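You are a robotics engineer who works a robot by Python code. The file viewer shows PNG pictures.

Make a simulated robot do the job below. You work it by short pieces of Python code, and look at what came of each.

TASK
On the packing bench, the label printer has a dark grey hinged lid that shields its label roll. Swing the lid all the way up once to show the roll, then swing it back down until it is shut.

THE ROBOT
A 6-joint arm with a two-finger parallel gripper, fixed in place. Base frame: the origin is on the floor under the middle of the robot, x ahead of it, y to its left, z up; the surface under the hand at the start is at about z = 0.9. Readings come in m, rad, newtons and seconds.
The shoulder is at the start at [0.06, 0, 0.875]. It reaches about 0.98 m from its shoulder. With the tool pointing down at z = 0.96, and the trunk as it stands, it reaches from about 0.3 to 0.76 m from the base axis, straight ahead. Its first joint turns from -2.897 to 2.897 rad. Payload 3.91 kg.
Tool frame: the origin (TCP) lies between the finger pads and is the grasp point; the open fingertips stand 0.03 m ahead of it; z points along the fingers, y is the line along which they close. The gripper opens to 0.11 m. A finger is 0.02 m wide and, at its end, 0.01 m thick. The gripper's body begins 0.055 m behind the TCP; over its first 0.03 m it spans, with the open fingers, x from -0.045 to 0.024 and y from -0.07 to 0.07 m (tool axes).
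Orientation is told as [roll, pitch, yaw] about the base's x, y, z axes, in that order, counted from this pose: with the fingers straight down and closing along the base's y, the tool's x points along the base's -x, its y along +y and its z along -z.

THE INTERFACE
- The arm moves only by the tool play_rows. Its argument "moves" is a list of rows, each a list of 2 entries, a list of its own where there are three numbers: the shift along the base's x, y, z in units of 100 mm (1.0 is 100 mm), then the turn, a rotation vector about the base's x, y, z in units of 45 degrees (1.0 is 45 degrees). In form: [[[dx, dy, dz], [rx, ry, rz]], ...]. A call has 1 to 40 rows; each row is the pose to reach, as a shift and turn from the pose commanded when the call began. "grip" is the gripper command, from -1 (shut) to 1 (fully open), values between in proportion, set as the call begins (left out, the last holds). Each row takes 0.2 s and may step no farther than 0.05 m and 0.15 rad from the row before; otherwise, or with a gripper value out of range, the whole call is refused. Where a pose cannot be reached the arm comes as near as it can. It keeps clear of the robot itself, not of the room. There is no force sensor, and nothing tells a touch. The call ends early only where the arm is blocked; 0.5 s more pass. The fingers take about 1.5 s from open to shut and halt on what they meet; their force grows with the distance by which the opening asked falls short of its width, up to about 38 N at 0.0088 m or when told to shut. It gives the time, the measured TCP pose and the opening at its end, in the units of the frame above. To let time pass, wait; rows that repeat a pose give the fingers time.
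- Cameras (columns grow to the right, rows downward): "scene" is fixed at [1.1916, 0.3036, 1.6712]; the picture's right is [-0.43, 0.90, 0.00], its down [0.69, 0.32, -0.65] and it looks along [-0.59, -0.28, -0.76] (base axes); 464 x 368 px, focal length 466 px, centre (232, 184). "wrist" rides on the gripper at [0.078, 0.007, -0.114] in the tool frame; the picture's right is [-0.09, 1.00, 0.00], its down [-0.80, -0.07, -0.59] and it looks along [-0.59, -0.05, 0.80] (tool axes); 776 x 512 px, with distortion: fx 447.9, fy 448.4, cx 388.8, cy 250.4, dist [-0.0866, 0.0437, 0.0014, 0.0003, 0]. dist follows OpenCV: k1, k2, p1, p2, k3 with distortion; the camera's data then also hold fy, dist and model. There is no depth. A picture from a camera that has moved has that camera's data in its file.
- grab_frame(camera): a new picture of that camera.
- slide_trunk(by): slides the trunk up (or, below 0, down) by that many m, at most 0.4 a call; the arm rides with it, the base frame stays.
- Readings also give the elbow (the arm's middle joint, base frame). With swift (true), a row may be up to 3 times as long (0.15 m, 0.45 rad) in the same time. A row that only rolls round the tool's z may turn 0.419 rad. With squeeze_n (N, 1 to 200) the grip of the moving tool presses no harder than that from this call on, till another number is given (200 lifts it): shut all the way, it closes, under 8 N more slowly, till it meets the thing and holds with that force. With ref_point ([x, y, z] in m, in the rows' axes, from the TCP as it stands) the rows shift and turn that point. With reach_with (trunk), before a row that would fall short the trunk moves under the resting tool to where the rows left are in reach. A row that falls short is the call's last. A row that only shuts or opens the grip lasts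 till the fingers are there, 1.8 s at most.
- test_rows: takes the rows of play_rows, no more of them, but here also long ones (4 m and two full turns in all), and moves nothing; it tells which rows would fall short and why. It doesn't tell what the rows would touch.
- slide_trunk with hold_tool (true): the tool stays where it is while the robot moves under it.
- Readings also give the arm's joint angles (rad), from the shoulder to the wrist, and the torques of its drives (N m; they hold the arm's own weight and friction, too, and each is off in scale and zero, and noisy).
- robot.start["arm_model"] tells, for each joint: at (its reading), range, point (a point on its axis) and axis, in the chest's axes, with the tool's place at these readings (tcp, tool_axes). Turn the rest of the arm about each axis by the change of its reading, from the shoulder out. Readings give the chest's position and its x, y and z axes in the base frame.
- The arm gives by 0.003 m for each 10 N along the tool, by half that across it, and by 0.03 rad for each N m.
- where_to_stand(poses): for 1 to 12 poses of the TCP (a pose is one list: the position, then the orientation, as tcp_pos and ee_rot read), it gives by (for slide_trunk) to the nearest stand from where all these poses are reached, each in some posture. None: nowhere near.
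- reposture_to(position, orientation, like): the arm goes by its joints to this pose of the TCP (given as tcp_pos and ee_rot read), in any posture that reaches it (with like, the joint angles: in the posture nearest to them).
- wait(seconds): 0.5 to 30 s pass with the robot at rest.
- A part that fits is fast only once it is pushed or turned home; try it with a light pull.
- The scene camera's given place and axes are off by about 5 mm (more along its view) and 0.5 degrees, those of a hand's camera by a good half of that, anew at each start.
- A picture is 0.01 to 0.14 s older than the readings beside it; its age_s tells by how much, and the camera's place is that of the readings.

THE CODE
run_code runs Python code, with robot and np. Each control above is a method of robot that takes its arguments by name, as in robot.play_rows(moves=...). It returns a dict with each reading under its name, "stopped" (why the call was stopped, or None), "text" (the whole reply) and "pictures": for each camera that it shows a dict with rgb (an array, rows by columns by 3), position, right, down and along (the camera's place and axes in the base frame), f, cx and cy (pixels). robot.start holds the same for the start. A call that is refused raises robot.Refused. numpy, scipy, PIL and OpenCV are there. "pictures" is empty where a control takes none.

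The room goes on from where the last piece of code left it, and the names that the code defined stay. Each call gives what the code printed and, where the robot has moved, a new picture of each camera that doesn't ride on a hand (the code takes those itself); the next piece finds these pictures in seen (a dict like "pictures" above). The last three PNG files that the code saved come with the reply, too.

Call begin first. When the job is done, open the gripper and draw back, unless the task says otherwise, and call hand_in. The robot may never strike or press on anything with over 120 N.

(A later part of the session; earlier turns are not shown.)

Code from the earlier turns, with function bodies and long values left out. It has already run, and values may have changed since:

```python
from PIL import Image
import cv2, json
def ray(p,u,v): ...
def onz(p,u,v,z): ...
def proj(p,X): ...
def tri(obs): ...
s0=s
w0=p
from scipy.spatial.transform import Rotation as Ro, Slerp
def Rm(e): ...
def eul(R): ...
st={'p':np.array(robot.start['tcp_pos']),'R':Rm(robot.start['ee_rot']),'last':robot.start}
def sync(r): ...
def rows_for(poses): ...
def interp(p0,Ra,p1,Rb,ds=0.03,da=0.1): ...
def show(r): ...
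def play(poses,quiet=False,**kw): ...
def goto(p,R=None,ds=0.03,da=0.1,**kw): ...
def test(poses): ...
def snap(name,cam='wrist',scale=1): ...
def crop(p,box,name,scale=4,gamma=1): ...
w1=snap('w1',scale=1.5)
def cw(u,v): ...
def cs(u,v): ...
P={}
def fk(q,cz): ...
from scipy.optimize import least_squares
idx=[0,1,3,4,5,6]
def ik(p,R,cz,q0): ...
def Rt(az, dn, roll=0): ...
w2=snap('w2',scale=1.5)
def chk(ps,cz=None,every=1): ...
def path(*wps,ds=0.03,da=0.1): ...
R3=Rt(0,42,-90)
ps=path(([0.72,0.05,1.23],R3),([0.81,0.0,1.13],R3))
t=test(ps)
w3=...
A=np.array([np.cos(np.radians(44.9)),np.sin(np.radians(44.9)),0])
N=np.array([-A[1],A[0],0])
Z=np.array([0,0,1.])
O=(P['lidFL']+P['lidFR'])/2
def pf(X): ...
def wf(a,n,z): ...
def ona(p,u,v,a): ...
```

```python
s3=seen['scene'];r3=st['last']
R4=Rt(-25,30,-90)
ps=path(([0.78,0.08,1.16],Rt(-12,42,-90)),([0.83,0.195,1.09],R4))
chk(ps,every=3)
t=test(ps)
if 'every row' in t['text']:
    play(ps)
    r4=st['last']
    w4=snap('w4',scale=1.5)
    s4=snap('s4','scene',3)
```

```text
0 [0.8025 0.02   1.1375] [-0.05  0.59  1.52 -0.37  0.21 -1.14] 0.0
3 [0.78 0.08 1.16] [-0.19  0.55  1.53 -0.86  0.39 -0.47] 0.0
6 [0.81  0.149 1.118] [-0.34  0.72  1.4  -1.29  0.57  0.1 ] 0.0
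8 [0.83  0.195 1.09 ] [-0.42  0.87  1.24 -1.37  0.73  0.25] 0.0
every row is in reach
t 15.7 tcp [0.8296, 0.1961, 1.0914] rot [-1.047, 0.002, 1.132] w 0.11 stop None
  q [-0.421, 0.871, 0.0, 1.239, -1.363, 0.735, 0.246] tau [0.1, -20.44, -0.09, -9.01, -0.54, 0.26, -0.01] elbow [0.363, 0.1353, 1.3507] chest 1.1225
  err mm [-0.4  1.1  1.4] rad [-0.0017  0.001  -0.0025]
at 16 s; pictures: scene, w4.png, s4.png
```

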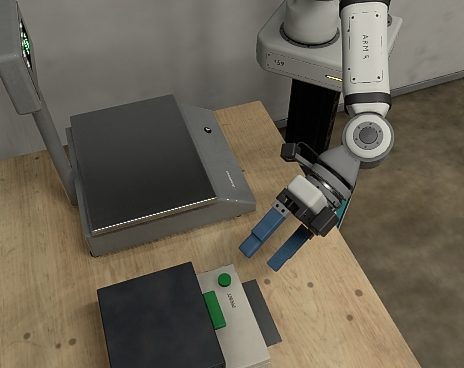

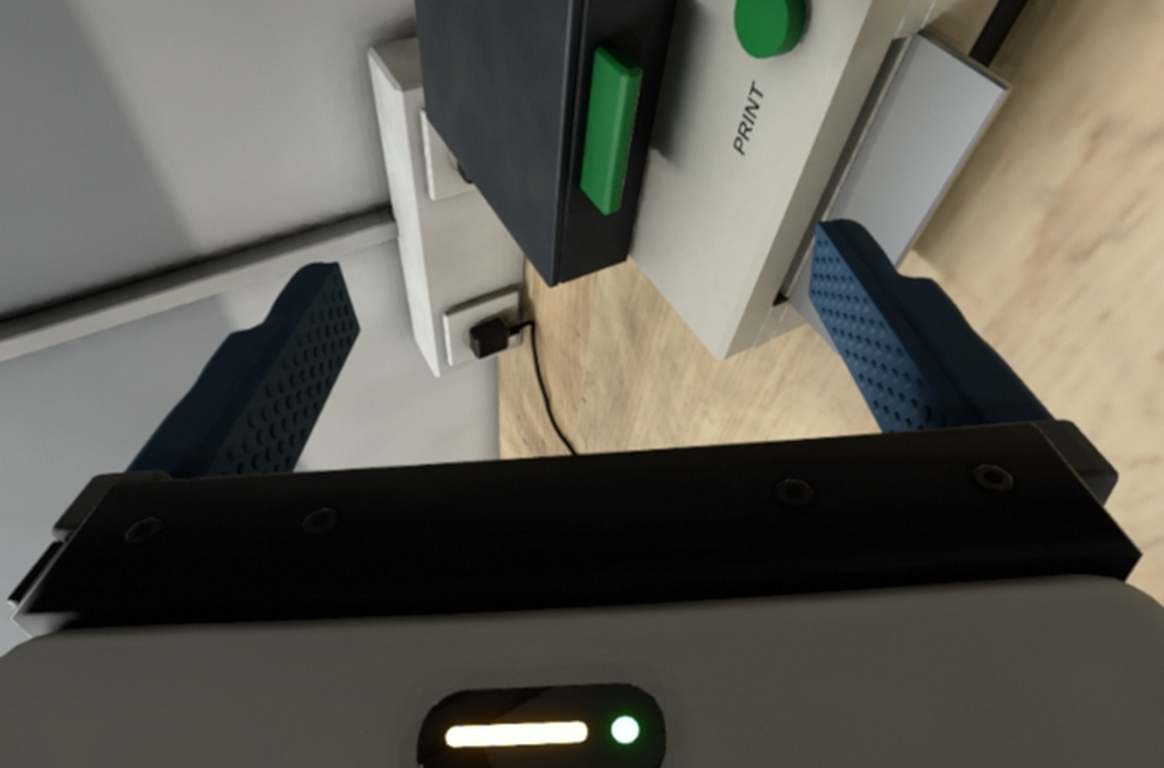

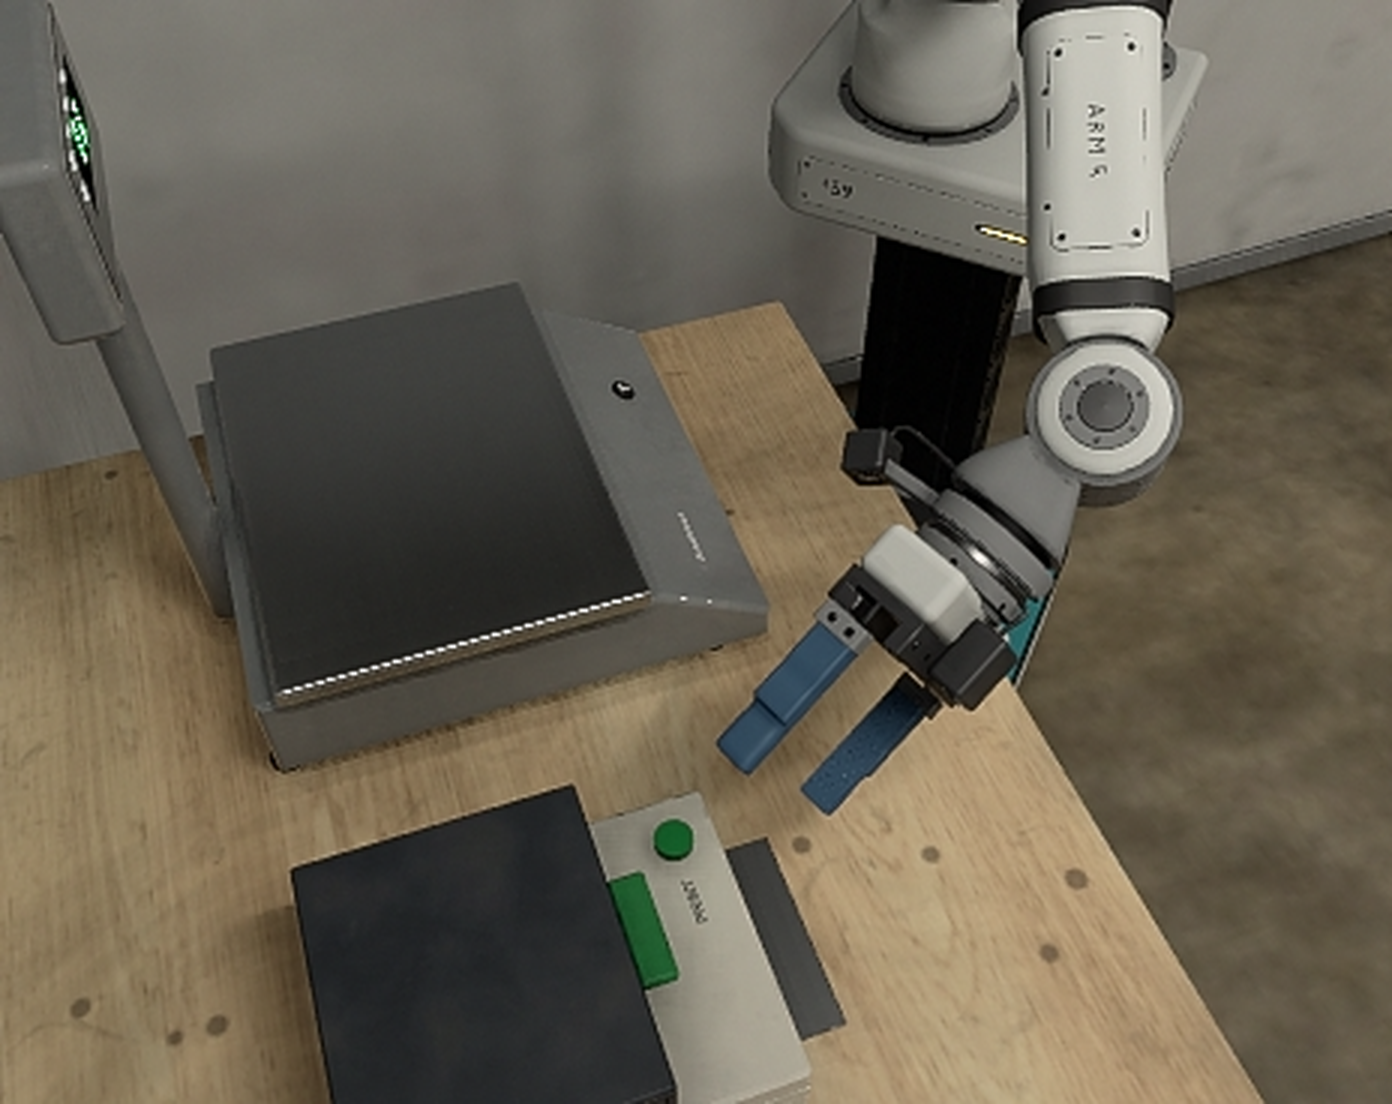

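```python
def c1_(u,v): return (250+u/5,60+v/5)
def cs_(u,v): return (85+u/6,240+v/6)
def c3a(u,v): return (300+u/4,v/4)
def c3b(u,v): return (370+u/8,190+v/8)
def h(u,v): return (u/1.5,v/1.5)
def t3(u,v): return (u/3,v/3)
V=dict(s=s0,w0=w0,w1=w1,w2=w2,w3=w3,w4=w4)
OBS=dict(
 lidFL=dict(w1=c1_(392,678),s=cs_(636,129),w3=c3a(618,915)),
 lidBL=dict(w1=c1_(60,990),s=cs_(73,300),w2=h(679,127),w3=c3a(106,137)),
 lidFR=dict(w1=c1_(964,955),s=cs_(840,730),w2=h(1017,29),w3=c3a(231,1155),w4=h(552,286)),
 lidBR=dict(w1=c1_(597,1180),w2=h(861,151),w3=h(412,238)),
 tabFL=dict(w1=c1_(660,702),s=cs_(775,305),w3=c3b(530,655),w4=h(630,70)),
 tabFR=dict(w1=c1_(860,803),s=cs_(843,508),w3=c3b(262,795),w4=h(606,215)),
 btn=dict(w1=c1_(641,492),s=cs_(837,235),w3=c3b(1030,697)),
 bodyFL=dict(w1=c1_(612,326),s=cs_(888,145),w3=c3a(1000,1160)),
 bodyFR=dict(w1=c1_(1155,665),s=cs_(1110,700),w4=h(722,359)),
 trayL=dict(w1=c1_(812,195),s=cs_(1024,236),w4=h(1008,88)),
 knot1=dict(s=t3(938,640),w0=(503,185)),knot2=dict(s=t3(840,615),w0=(437,198)),
 knot3=dict(s=t3(802,845),w1=h(627,57)),knot4=dict(s=t3(931,854),w1=h(739,7)),knot5=dict(s=t3(1049,953),w1=h(857,41)),
 knot6=dict(s=t3(217,1025),w1=h(381,311),w2=h(639,45)),knot7=dict(s=t3(80,1008),w2=h(577,89)),
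)
def camR(p): return np.stack([p['right'],p['down'],p['along']],1)
def adj(p,x):
    R=camR(p);U,_,Vt=np.linalg.svd(R);R=U@Vt
    q=dict(p);q['position']=p['position']+R@x[:3];R=R@Ro.from_rotvec(x[3:]).as_matrix()
    q['right'],q['down'],q['along']=R.T;return q
names=list(OBS)
X0=np.array([tri([(V[c],*uv) for c,uv in OBS[k].items()])[0] for k in names])
p4=np.array(r4['tcp_pos']);RR4=Rm(r4['ee_rot'])
FT=[('w4',(0.01,0.055,0.03),h(817,224)),('w4',(-0.01,0.055,0.03),h(810,293)),('w4',(0.01,-0.055,0.03),h(338,264)),('w4',(-0.01,-0.055,0.03),h(360,329)),
    ('s',(0.01,0.055,0.03),t3(801,793)),('s',(-0.01,0.055,0.03),t3(828,814))]
def res(x,pr=False):
    C={k:adj(v,x[:6] if k=='s' else x[6:12]) for k,v in V.items()}
    X=x[12:].reshape(-1,3);out=[]
    for k,Xi in zip(names,X):
        for c,uv in OBS[k].items():
            e=proj(C[c],Xi)[0]-uv;out+=list(e/(0.6 if c=='s' else 1.2))
            if pr and np.abs(e).max()>1.5:print(k,c,e)
    for c,t,uv in FT:
        e=proj(C[c],p4+RR4@np.array(t))[0]-uv;out+=list(e/(1 if c=='s' else 4))
        if pr:print('ft',c,t,e)
    out+=list(x[:3]/0.006)+list(x[3:6]/0.009)+list(x[6:9]/0.003)+list(x[9:12]/0.005)
    return np.array(out)
sol=least_squares(res,np.r_[np.zeros(12),X0.ravel()],x_scale=0.01)
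res(sol.x,True);print(sol.cost,sol.x[:12])
XS,XW=sol.x[:6],sol.x[6:12]
Q=dict(zip(names,sol.x[12:].reshape(-1,3)))
for k in Q:print(k,Q[k],pf(Q[k]))
```

```text
tabFL w3 [ 2.2285 -0.6157]
tabFL w4 [-1.6452  0.8481]
bodyFL w1 [-0.392   1.7639]
ft w4 (0.01, 0.055, 0.03) [-0.5317 -4.4778]
ft w4 (-0.01, 0.055, 0.03) [-2.0843  0.8393]
ft w4 (0.01, -0.055, 0.03) [ 0.006  -5.0432]
ft w4 (-0.01, -0.055, 0.03) [ 0.9712 -0.3907]
ft s (0.01, 0.055, 0.03) [-1.3062 -2.2954]
ft s (-0.01, 0.055, 0.03) [-1.8177 -0.6104]
24.3954803529793 [ 0.0002  0.0015 -0.0034 -0.0049 -0.0047 -0.0123 -0.0006  0.0011  0.0037
 -0.0045  0.0072  0.0034]
lidFL [0.8754 0.0808 1.0287] [-0.0763 -0.0035  1.0287]
lidBL [ 0.9811 -0.0227  1.0286] [-0.0745 -0.1514  1.0286]
lidFR [0.9925 0.1998 1.0287] [ 0.0906 -0.0019  1.0287]
lidBR [1.0953 0.0958 1.031 ] [ 0.0901 -0.1482  1.031 ]
tabFL [0.8999 0.1342 1.0184] [-0.0212  0.017   1.0184]
tabFR [0.9409 0.1757 1.0191] [0.0371 0.0174 1.0191]
btn [0.8633 0.1341 0.9948] [-0.0473  0.0428  0.9948]
bodyFL [0.8278 0.1319 0.9853] [-0.074   0.0663  0.9853]
bodyFR [0.9427 0.2485 0.9835] [0.0897 0.0678 0.9835]
trayL [0.8213 0.1726 0.9566] [-0.0498  0.0997  0.9566]
knot1 [0.603  0.2061 0.903 ] [-0.1808  0.2775  0.903 ]
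knot2 [0.6125 0.1375 0.9029] [-0.2225  0.2222  0.9029]
knot3 [0.7883 0.1841 0.903 ] [-0.0651  0.1311  0.903 ]
knot4 [0.7597 0.257  0.9036] [-0.0339  0.203   0.9036]
knot5 [0.7899 0.3401 0.9035] [0.0462 0.2406 0.9035]
knot6 [ 1.0353 -0.0675  0.9009] [-0.0677 -0.2215  0.9009]
knot7 [ 1.0613 -0.1438  0.9006] [-0.1032 -0.2939  0.9006]
at 16 s; pictures: none, as the robot has not moved
```

```python
ang=np.radians(45.4);A=np.array([np.cos(ang),np.sin(ang),0]);N=np.array([-A[1],A[0],0])
O=(Q['lidFL']+Q['lidFR'])/2;O[2]=0
for k in Q: print(k,pf(Q[k]))
def W(name,scale=1.5): return adj(snap(name,'wrist',scale),XW)
def S(name,scale=3): return adj(snap(name,'scene',scale),XS)
W_=0.045
def gval(w): return -1+2*w/0.11
def tcp_for(pt,R,off): return pt-R@np.array(off)
R5=Rt(-27,24,-90)
off=(0,W_/2,0.03)
ps=path((tcp_for(wf(-0.008,0.045,1.025),R5,off),R5),ds=0.015)
chk(ps,every=3)
play([(st['p'],st['R'])]*3,grip=gval(W_))
t=test(ps)
if 'every row' in t['text']:
    play(ps)
    w5=W('w5');s5=S('s5')
```

```text
lidFL [-0.0835 -0.0001  1.0287]
lidBL [-0.0829 -0.148   1.0286]
lidFR [0.0835 0.0001 1.0287]
lidBR [ 0.0816 -0.1462  1.031 ]
tabFL [-0.0282  0.02    1.0184]
tabFR [0.0301 0.0199 1.0191]
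btn [-0.054   0.046   0.9948]
bodyFL [-0.0805  0.0697  0.9853]
bodyFR [0.0832 0.0698 0.9835]
trayL [-0.0561  0.1029  0.9566]
knot1 [-0.1855  0.2819  0.903 ]
knot2 [-0.2277  0.2269  0.9029]
knot3 [-0.0711  0.1345  0.903 ]
knot4 [-0.0393  0.2061  0.9036]
knot5 [0.0411 0.2429 0.9035]
knot6 [-0.0768 -0.2181  0.9009]
knot7 [-0.1128 -0.2902  0.9006]
0 [0.84   0.1909 1.0836] [-0.41  0.9   1.21 -1.4   0.73  0.27] 0.0
3 [0.87   0.1786 1.0642] [-0.39  1.    1.1  -1.48  0.75  0.32] 0.0
4 [0.88   0.1745 1.0578] [-0.38  1.04  1.06 -1.5   0.76  0.33] 0.0
t 17.2 tcp [0.8296, 0.1964, 1.091] rot [-1.047, 0.002, 1.134] w 0.0444 stop None
  q [-0.421, 0.869, 0.0, 1.241, -1.363, 0.733, 0.246] tau [0.45, -20.55, -0.14, -9.12, -0.56, 0.37, -0.02] elbow [0.3608, 0.1336, 1.3515] chest 1.1224
  err mm [-0.4  1.4  1. ] rad [-0.0017  0.001  -0.0005]
every row is in reach
t 18.7 tcp [0.8809, 0.174, 1.0575] rot [-1.153, 0.003, 1.098] w 0.0444 stop None
  q [-0.377, 1.038, 0.0, 1.054, -1.496, 0.759, 0.326] tau [0.51, -22.51, 0.1, -9.02, -0.67, 0.37, 0.05] elbow [0.4015, 0.1322, 1.2902] chest 1.1225
  err mm [ 0.8777 -0.4564 -0.2569] rad [-0.0032  0.0004 -0.0016]
at 19 s; pictures: scene, w5.png, s5.png
```

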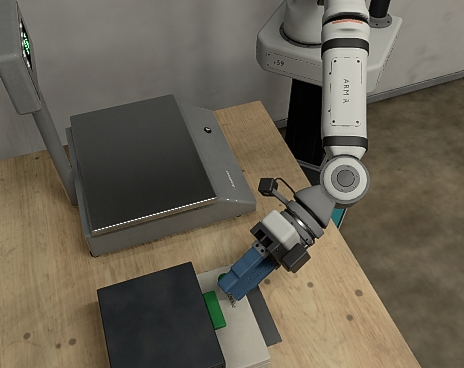

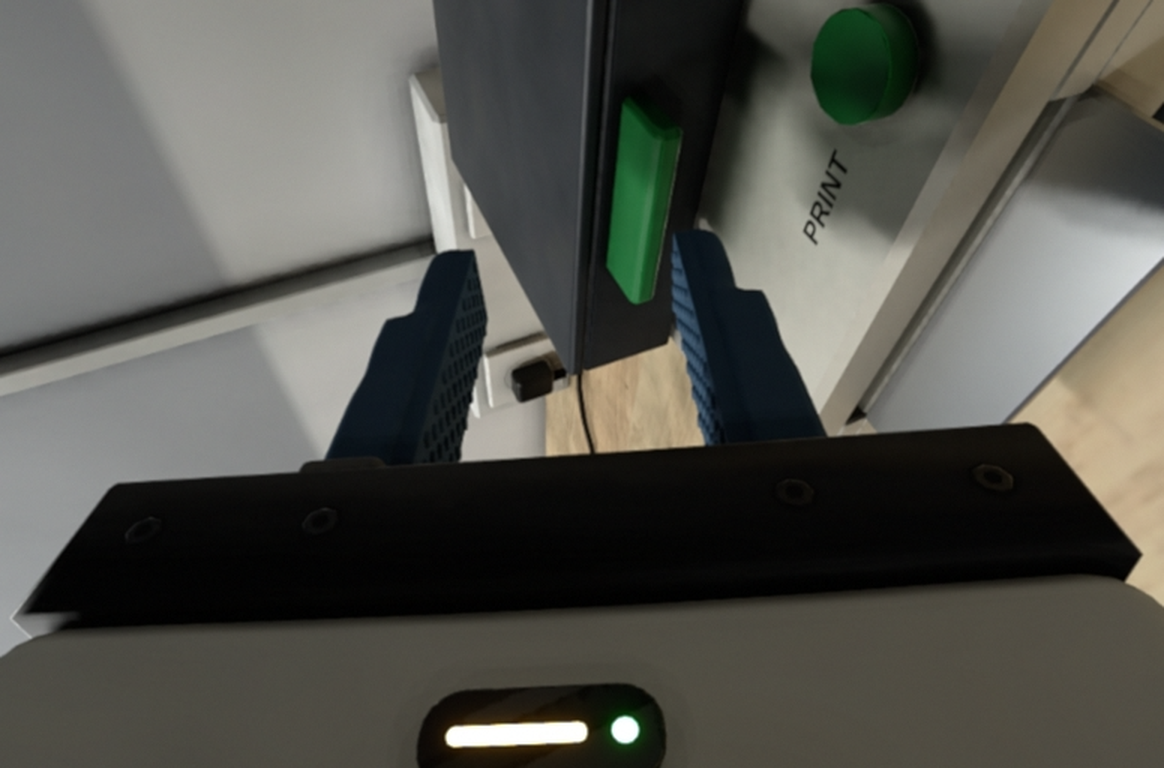

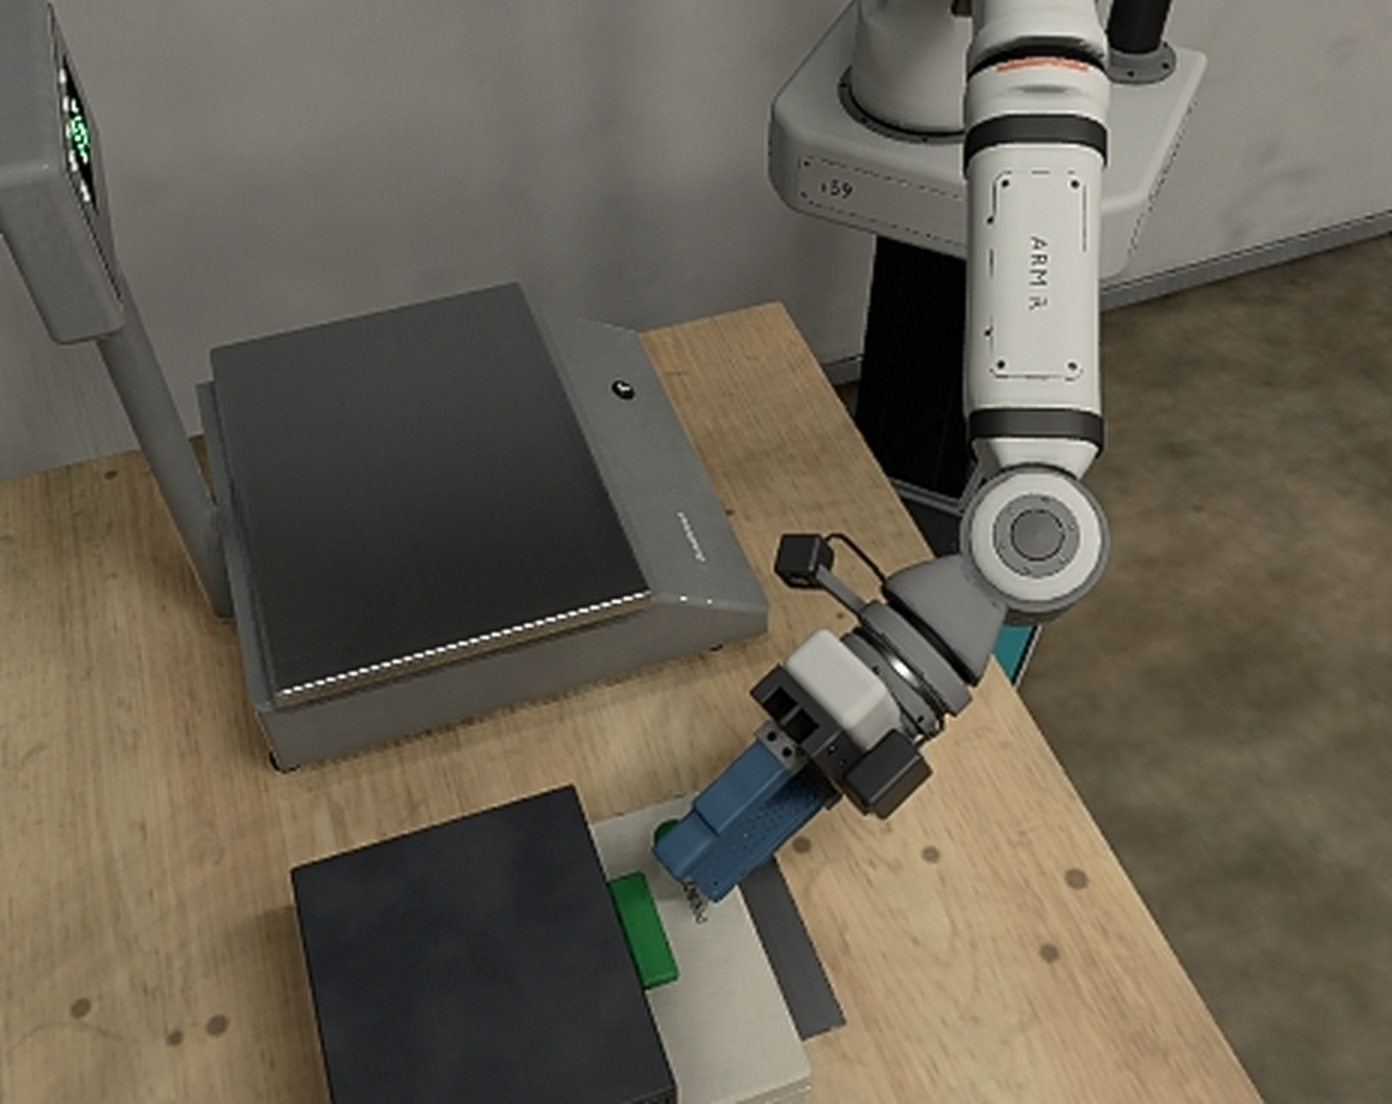

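```python
HN,HZ=-0.148,0.986
def lid(a,n,z,th,hn=None,hz=None):
    hn=HN if hn is None else hn;hz=HZ if hz is None else hz
    t=np.radians(th);dn,dz=n-hn,z-hz
    return wf(a,hn+dn*np.cos(t)-dz*np.sin(t),hz+dn*np.sin(t)+dz*np.cos(t))
def boxedges(a,n,z):
    E=[]
    for i in(0,1):
        for j in(0,1):
            E+=[((a[0],n[i],z[j]),(a[1],n[i],z[j])),((a[i],n[0],z[j]),(a[i],n[1],z[j])),((a[i],n[j],z[0]),(a[i],n[j],z[1]))]
    return E
def overlay(p,th,name,scale=1.5,gamma=0.65):
    im=cv2.resize((255*(p['rgb']/255.)**gamma).astype(np.uint8),None,fx=scale,fy=scale,interpolation=cv2.INTER_CUBIC)
    for E,col in((boxedges((-.0835,.0835),(-.148,0),(.986,1.029)),(255,60,60)),(boxedges((-.029,.03),(0,.02),(1.012,1.02)),(255,255,0))):
        for e0,e1 in E:
            X=np.linspace(lid(*e0,th),lid(*e1,th),25)
            c=(X-p['position'])@camR(p);ok=(c[:,2]>0.03)&(np.hypot(c[:,0],c[:,1])<1.2*c[:,2])
            if ok.any():
                for u,v in proj(p,X[ok])*scale: cv2.circle(im,(int(u),int(v)),1,col,-1)
    Image.fromarray(im).save(name+'.png')
def tip(off=None):
    r=st['last'];w=r['grip_width']
    return pf(np.array(r['tcp_pos'])+Rm(r['ee_rot'])@np.array((0,w/2,0.03) if off is None else off))
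goto(tcp_for(wf(-0.004,0.028,1.004),R5,off),R5,ds=0.008)
print(tip())
w6=W('w6');overlay(w6,0,'o6')
```

```text
t 20.0 tcp [0.8967, 0.1648, 1.0371] rot [-1.154, 0.005, 1.102] w 0.0444 stop None
  q [-0.358, 1.1, 0.0, 0.99, -1.501, 0.742, 0.319] tau [0.5, -22.08, -0.24, -9.17, -0.51, 0.41, -0.04] elbow [0.412, 0.1325, 1.27] chest 1.1224
  err mm [ 1.7646 -0.5679  0.3431] rad [-0.0054  0.0004  0.0024]
[-0.0032  0.0261  1.0047]
at 20 s; pictures: scene, w6.png, o6.png
```

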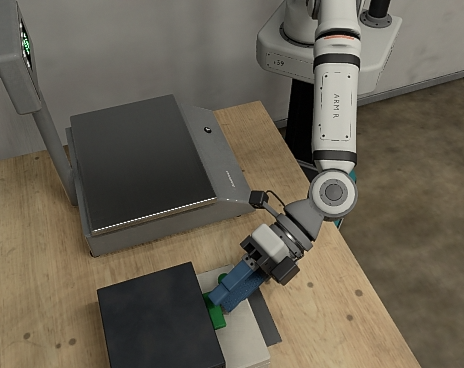

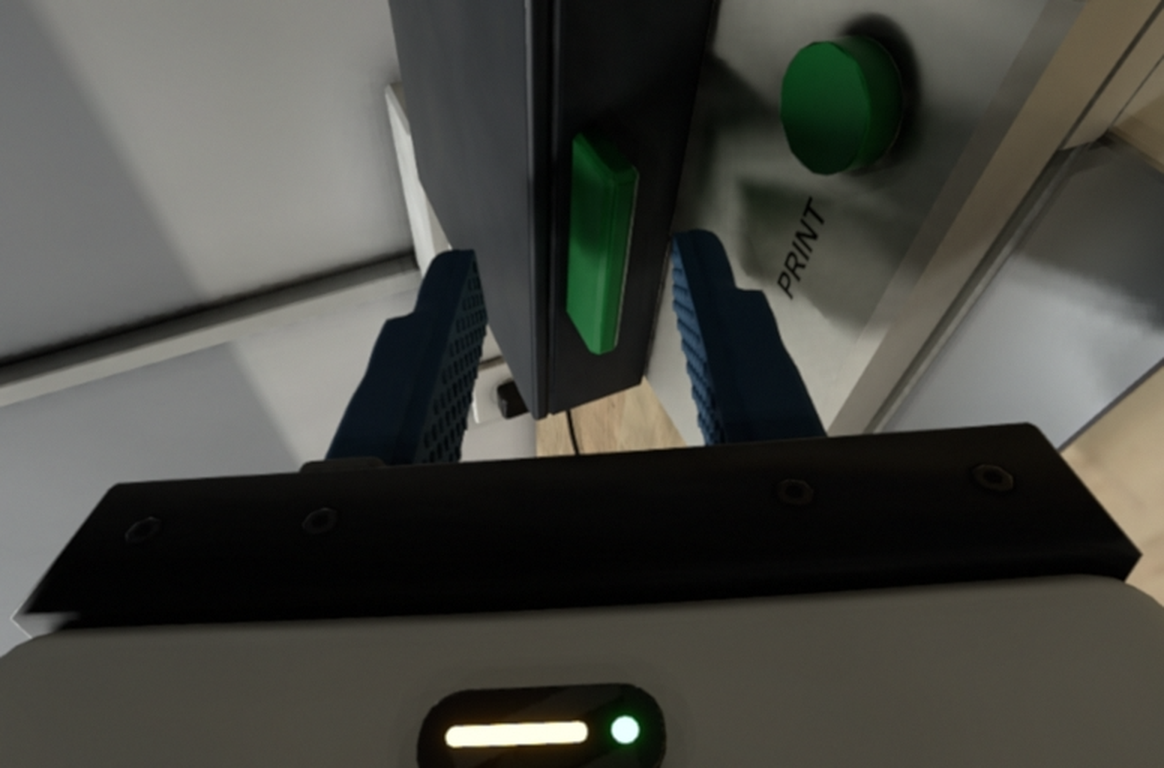

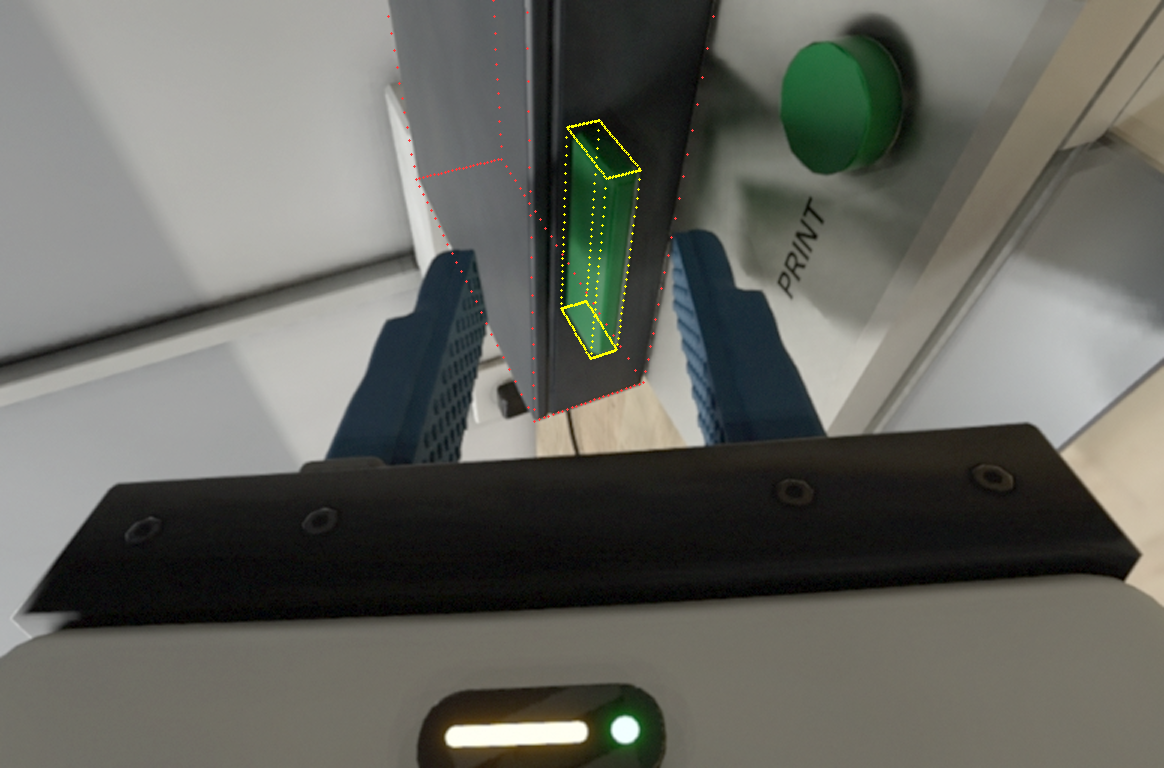

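```python
goto(tcp_for(wf(0.0,0.008,1.001),R5,off),R5,ds=0.005)
print(tip())
ps=[]
for th in np.arange(0,15.1,1.5):
    ps.append((tcp_for(lid(0,0.008,1.001+min(th/4.5,1)*0.006,th),R5,off),R5))
play(ps);print(tip())
w7=W('w7');overlay(w7,15,'o7');s7=S('s7')
```

```text
t 21.4 tcp [0.9123, 0.1543, 1.0336] rot [-1.152, 0.005, 1.1] w 0.0444 stop None
  q [-0.335, 1.143, 0.0, 0.904, -1.464, 0.726, 0.257] tau [0.36, -23.01, -0.2, -9.12, -0.67, 0.3, 0.04] elbow [0.4167, 0.1234, 1.252] chest 1.1224
  err mm [ 0.3155  0.127  -0.1569] rad [-0.0045  0.0022  0.0004]
[0.0002 0.0077 1.0011]
t 24.1 tcp [0.9198, 0.1471, 1.0793] rot [-1.152, 0.003, 1.1] w 0.0446 stop None
  q [-0.323, 1.105, 0.0, 0.857, -1.37, 0.728, 0.124] tau [0.54, -23.34, -0.1, -10.27, -0.69, 0.37, -0.02] elbow [0.416, 0.12, 1.2686] chest 1.1224
  err mm [ 0.1607  0.4757 -0.1171] rad [-0.0027  0.0013  0.0004]
[ 0.0004 -0.0026  1.0467]
at 24 s; pictures: scene, w7.png, o7.png, s7.png
```

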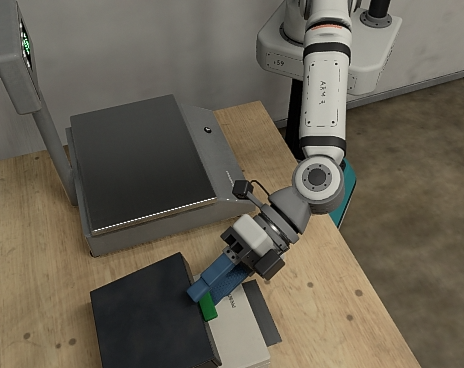

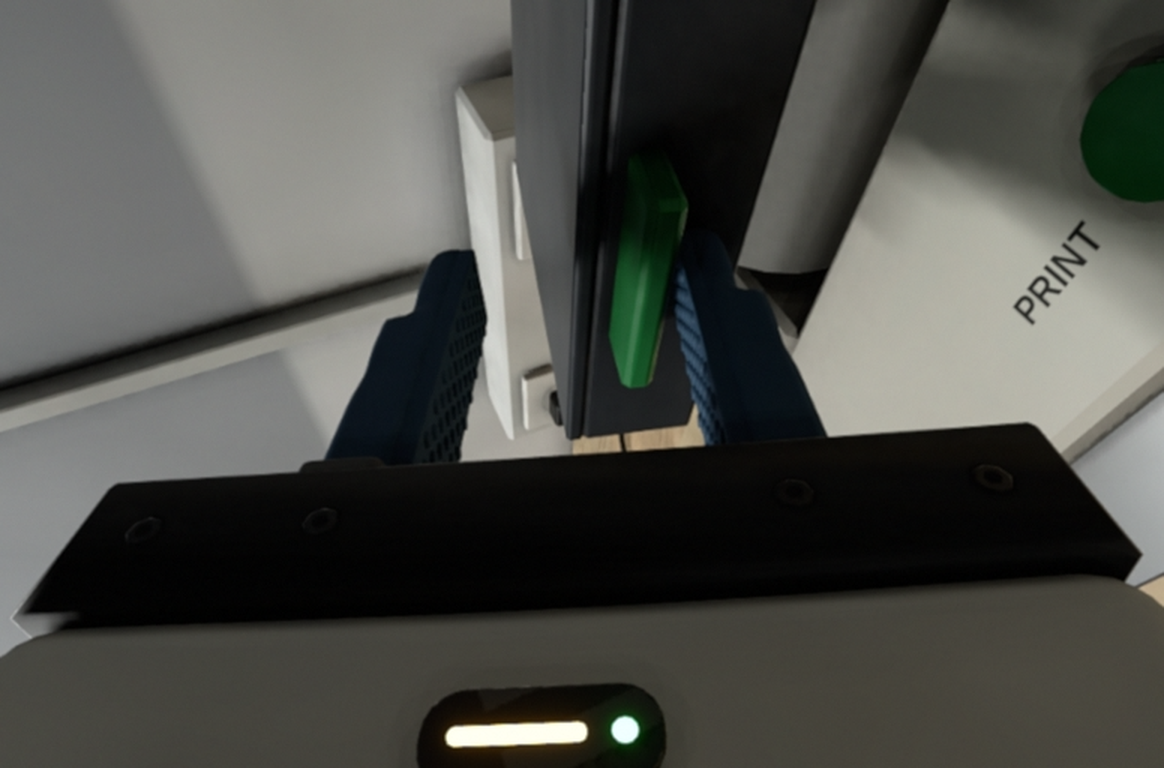

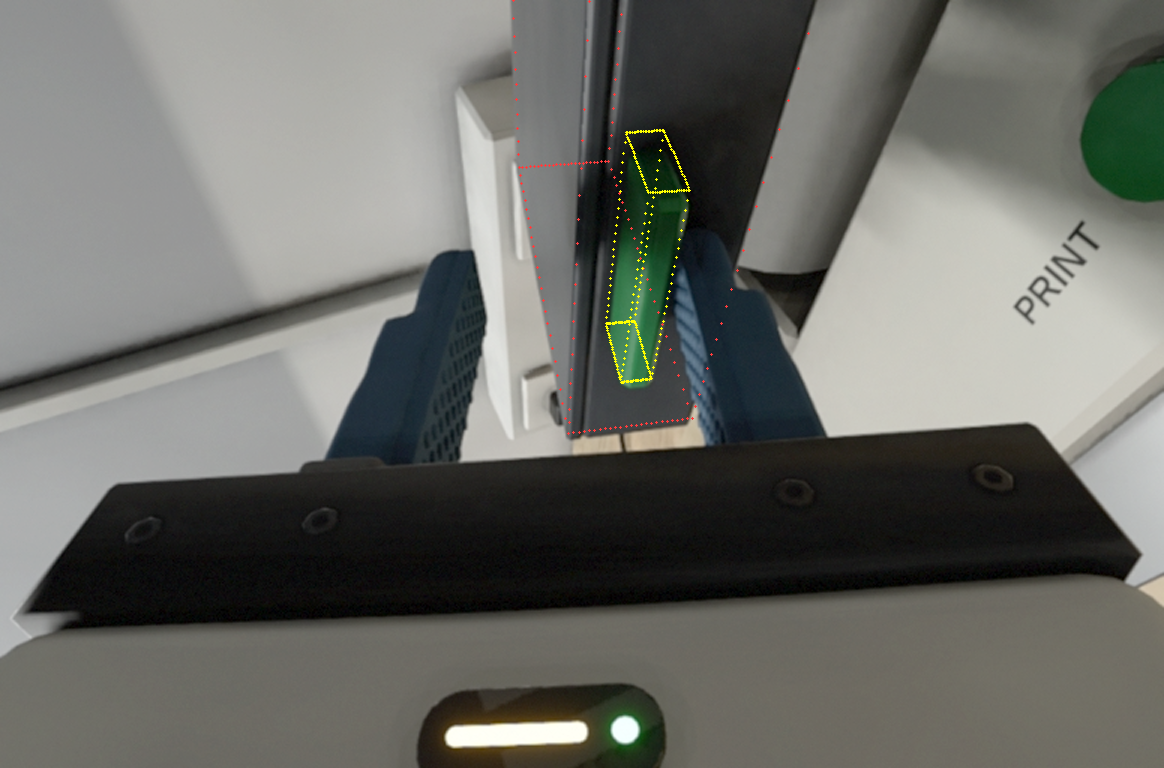

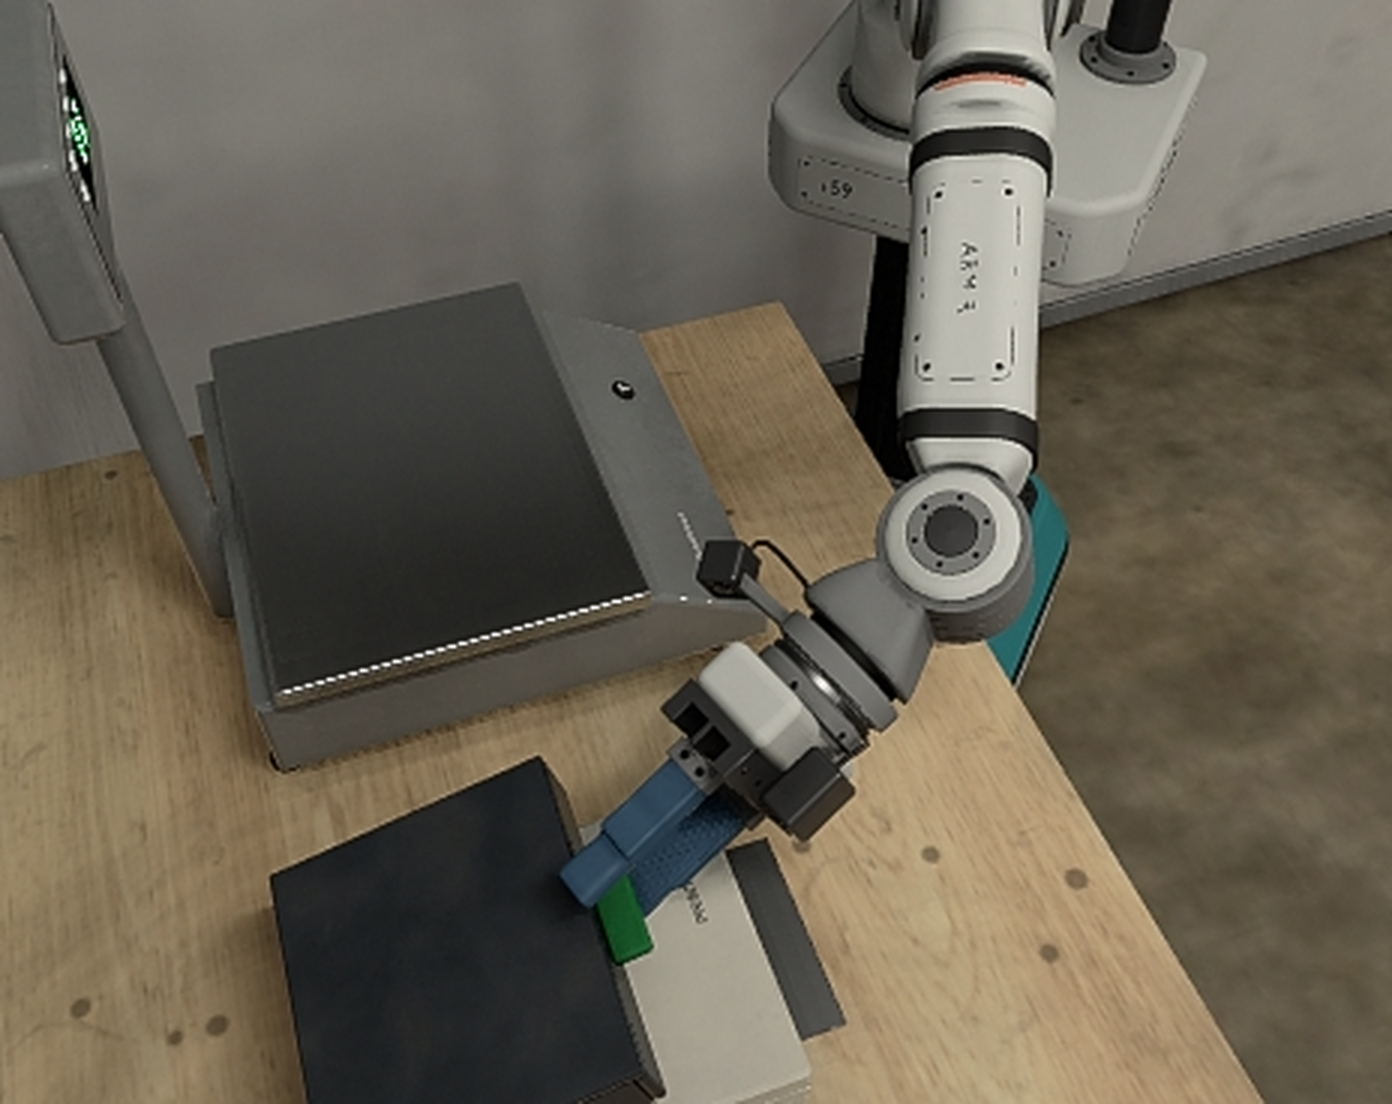

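```python
ps=[(tcp_for(lid(0,0.008,1.007,th),R5,off),R5) for th in (14,13,12,11)]
play(ps);robot.wait(seconds=1.5)
w8=W('w8');overlay(w8,15,'o8')
```

```text
t 25.9 tcp [0.9171, 0.151, 1.0689] rot [-1.153, 0.002, 1.101] w 0.0446 stop None
  q [-0.328, 1.108, 0.0, 0.874, -1.395, 0.728, 0.159] tau [0.59, -23.68, -0.08, -9.51, -0.79, 0.37, 0.02] elbow [0.4168, 0.1201, 1.2663] chest 1.1224
  err mm [ 0.2216  1.653  -0.2372] rad [-0.0023 -0.0001  0.0014]
at 27 s; pictures: scene, w8.png, o8.png
```

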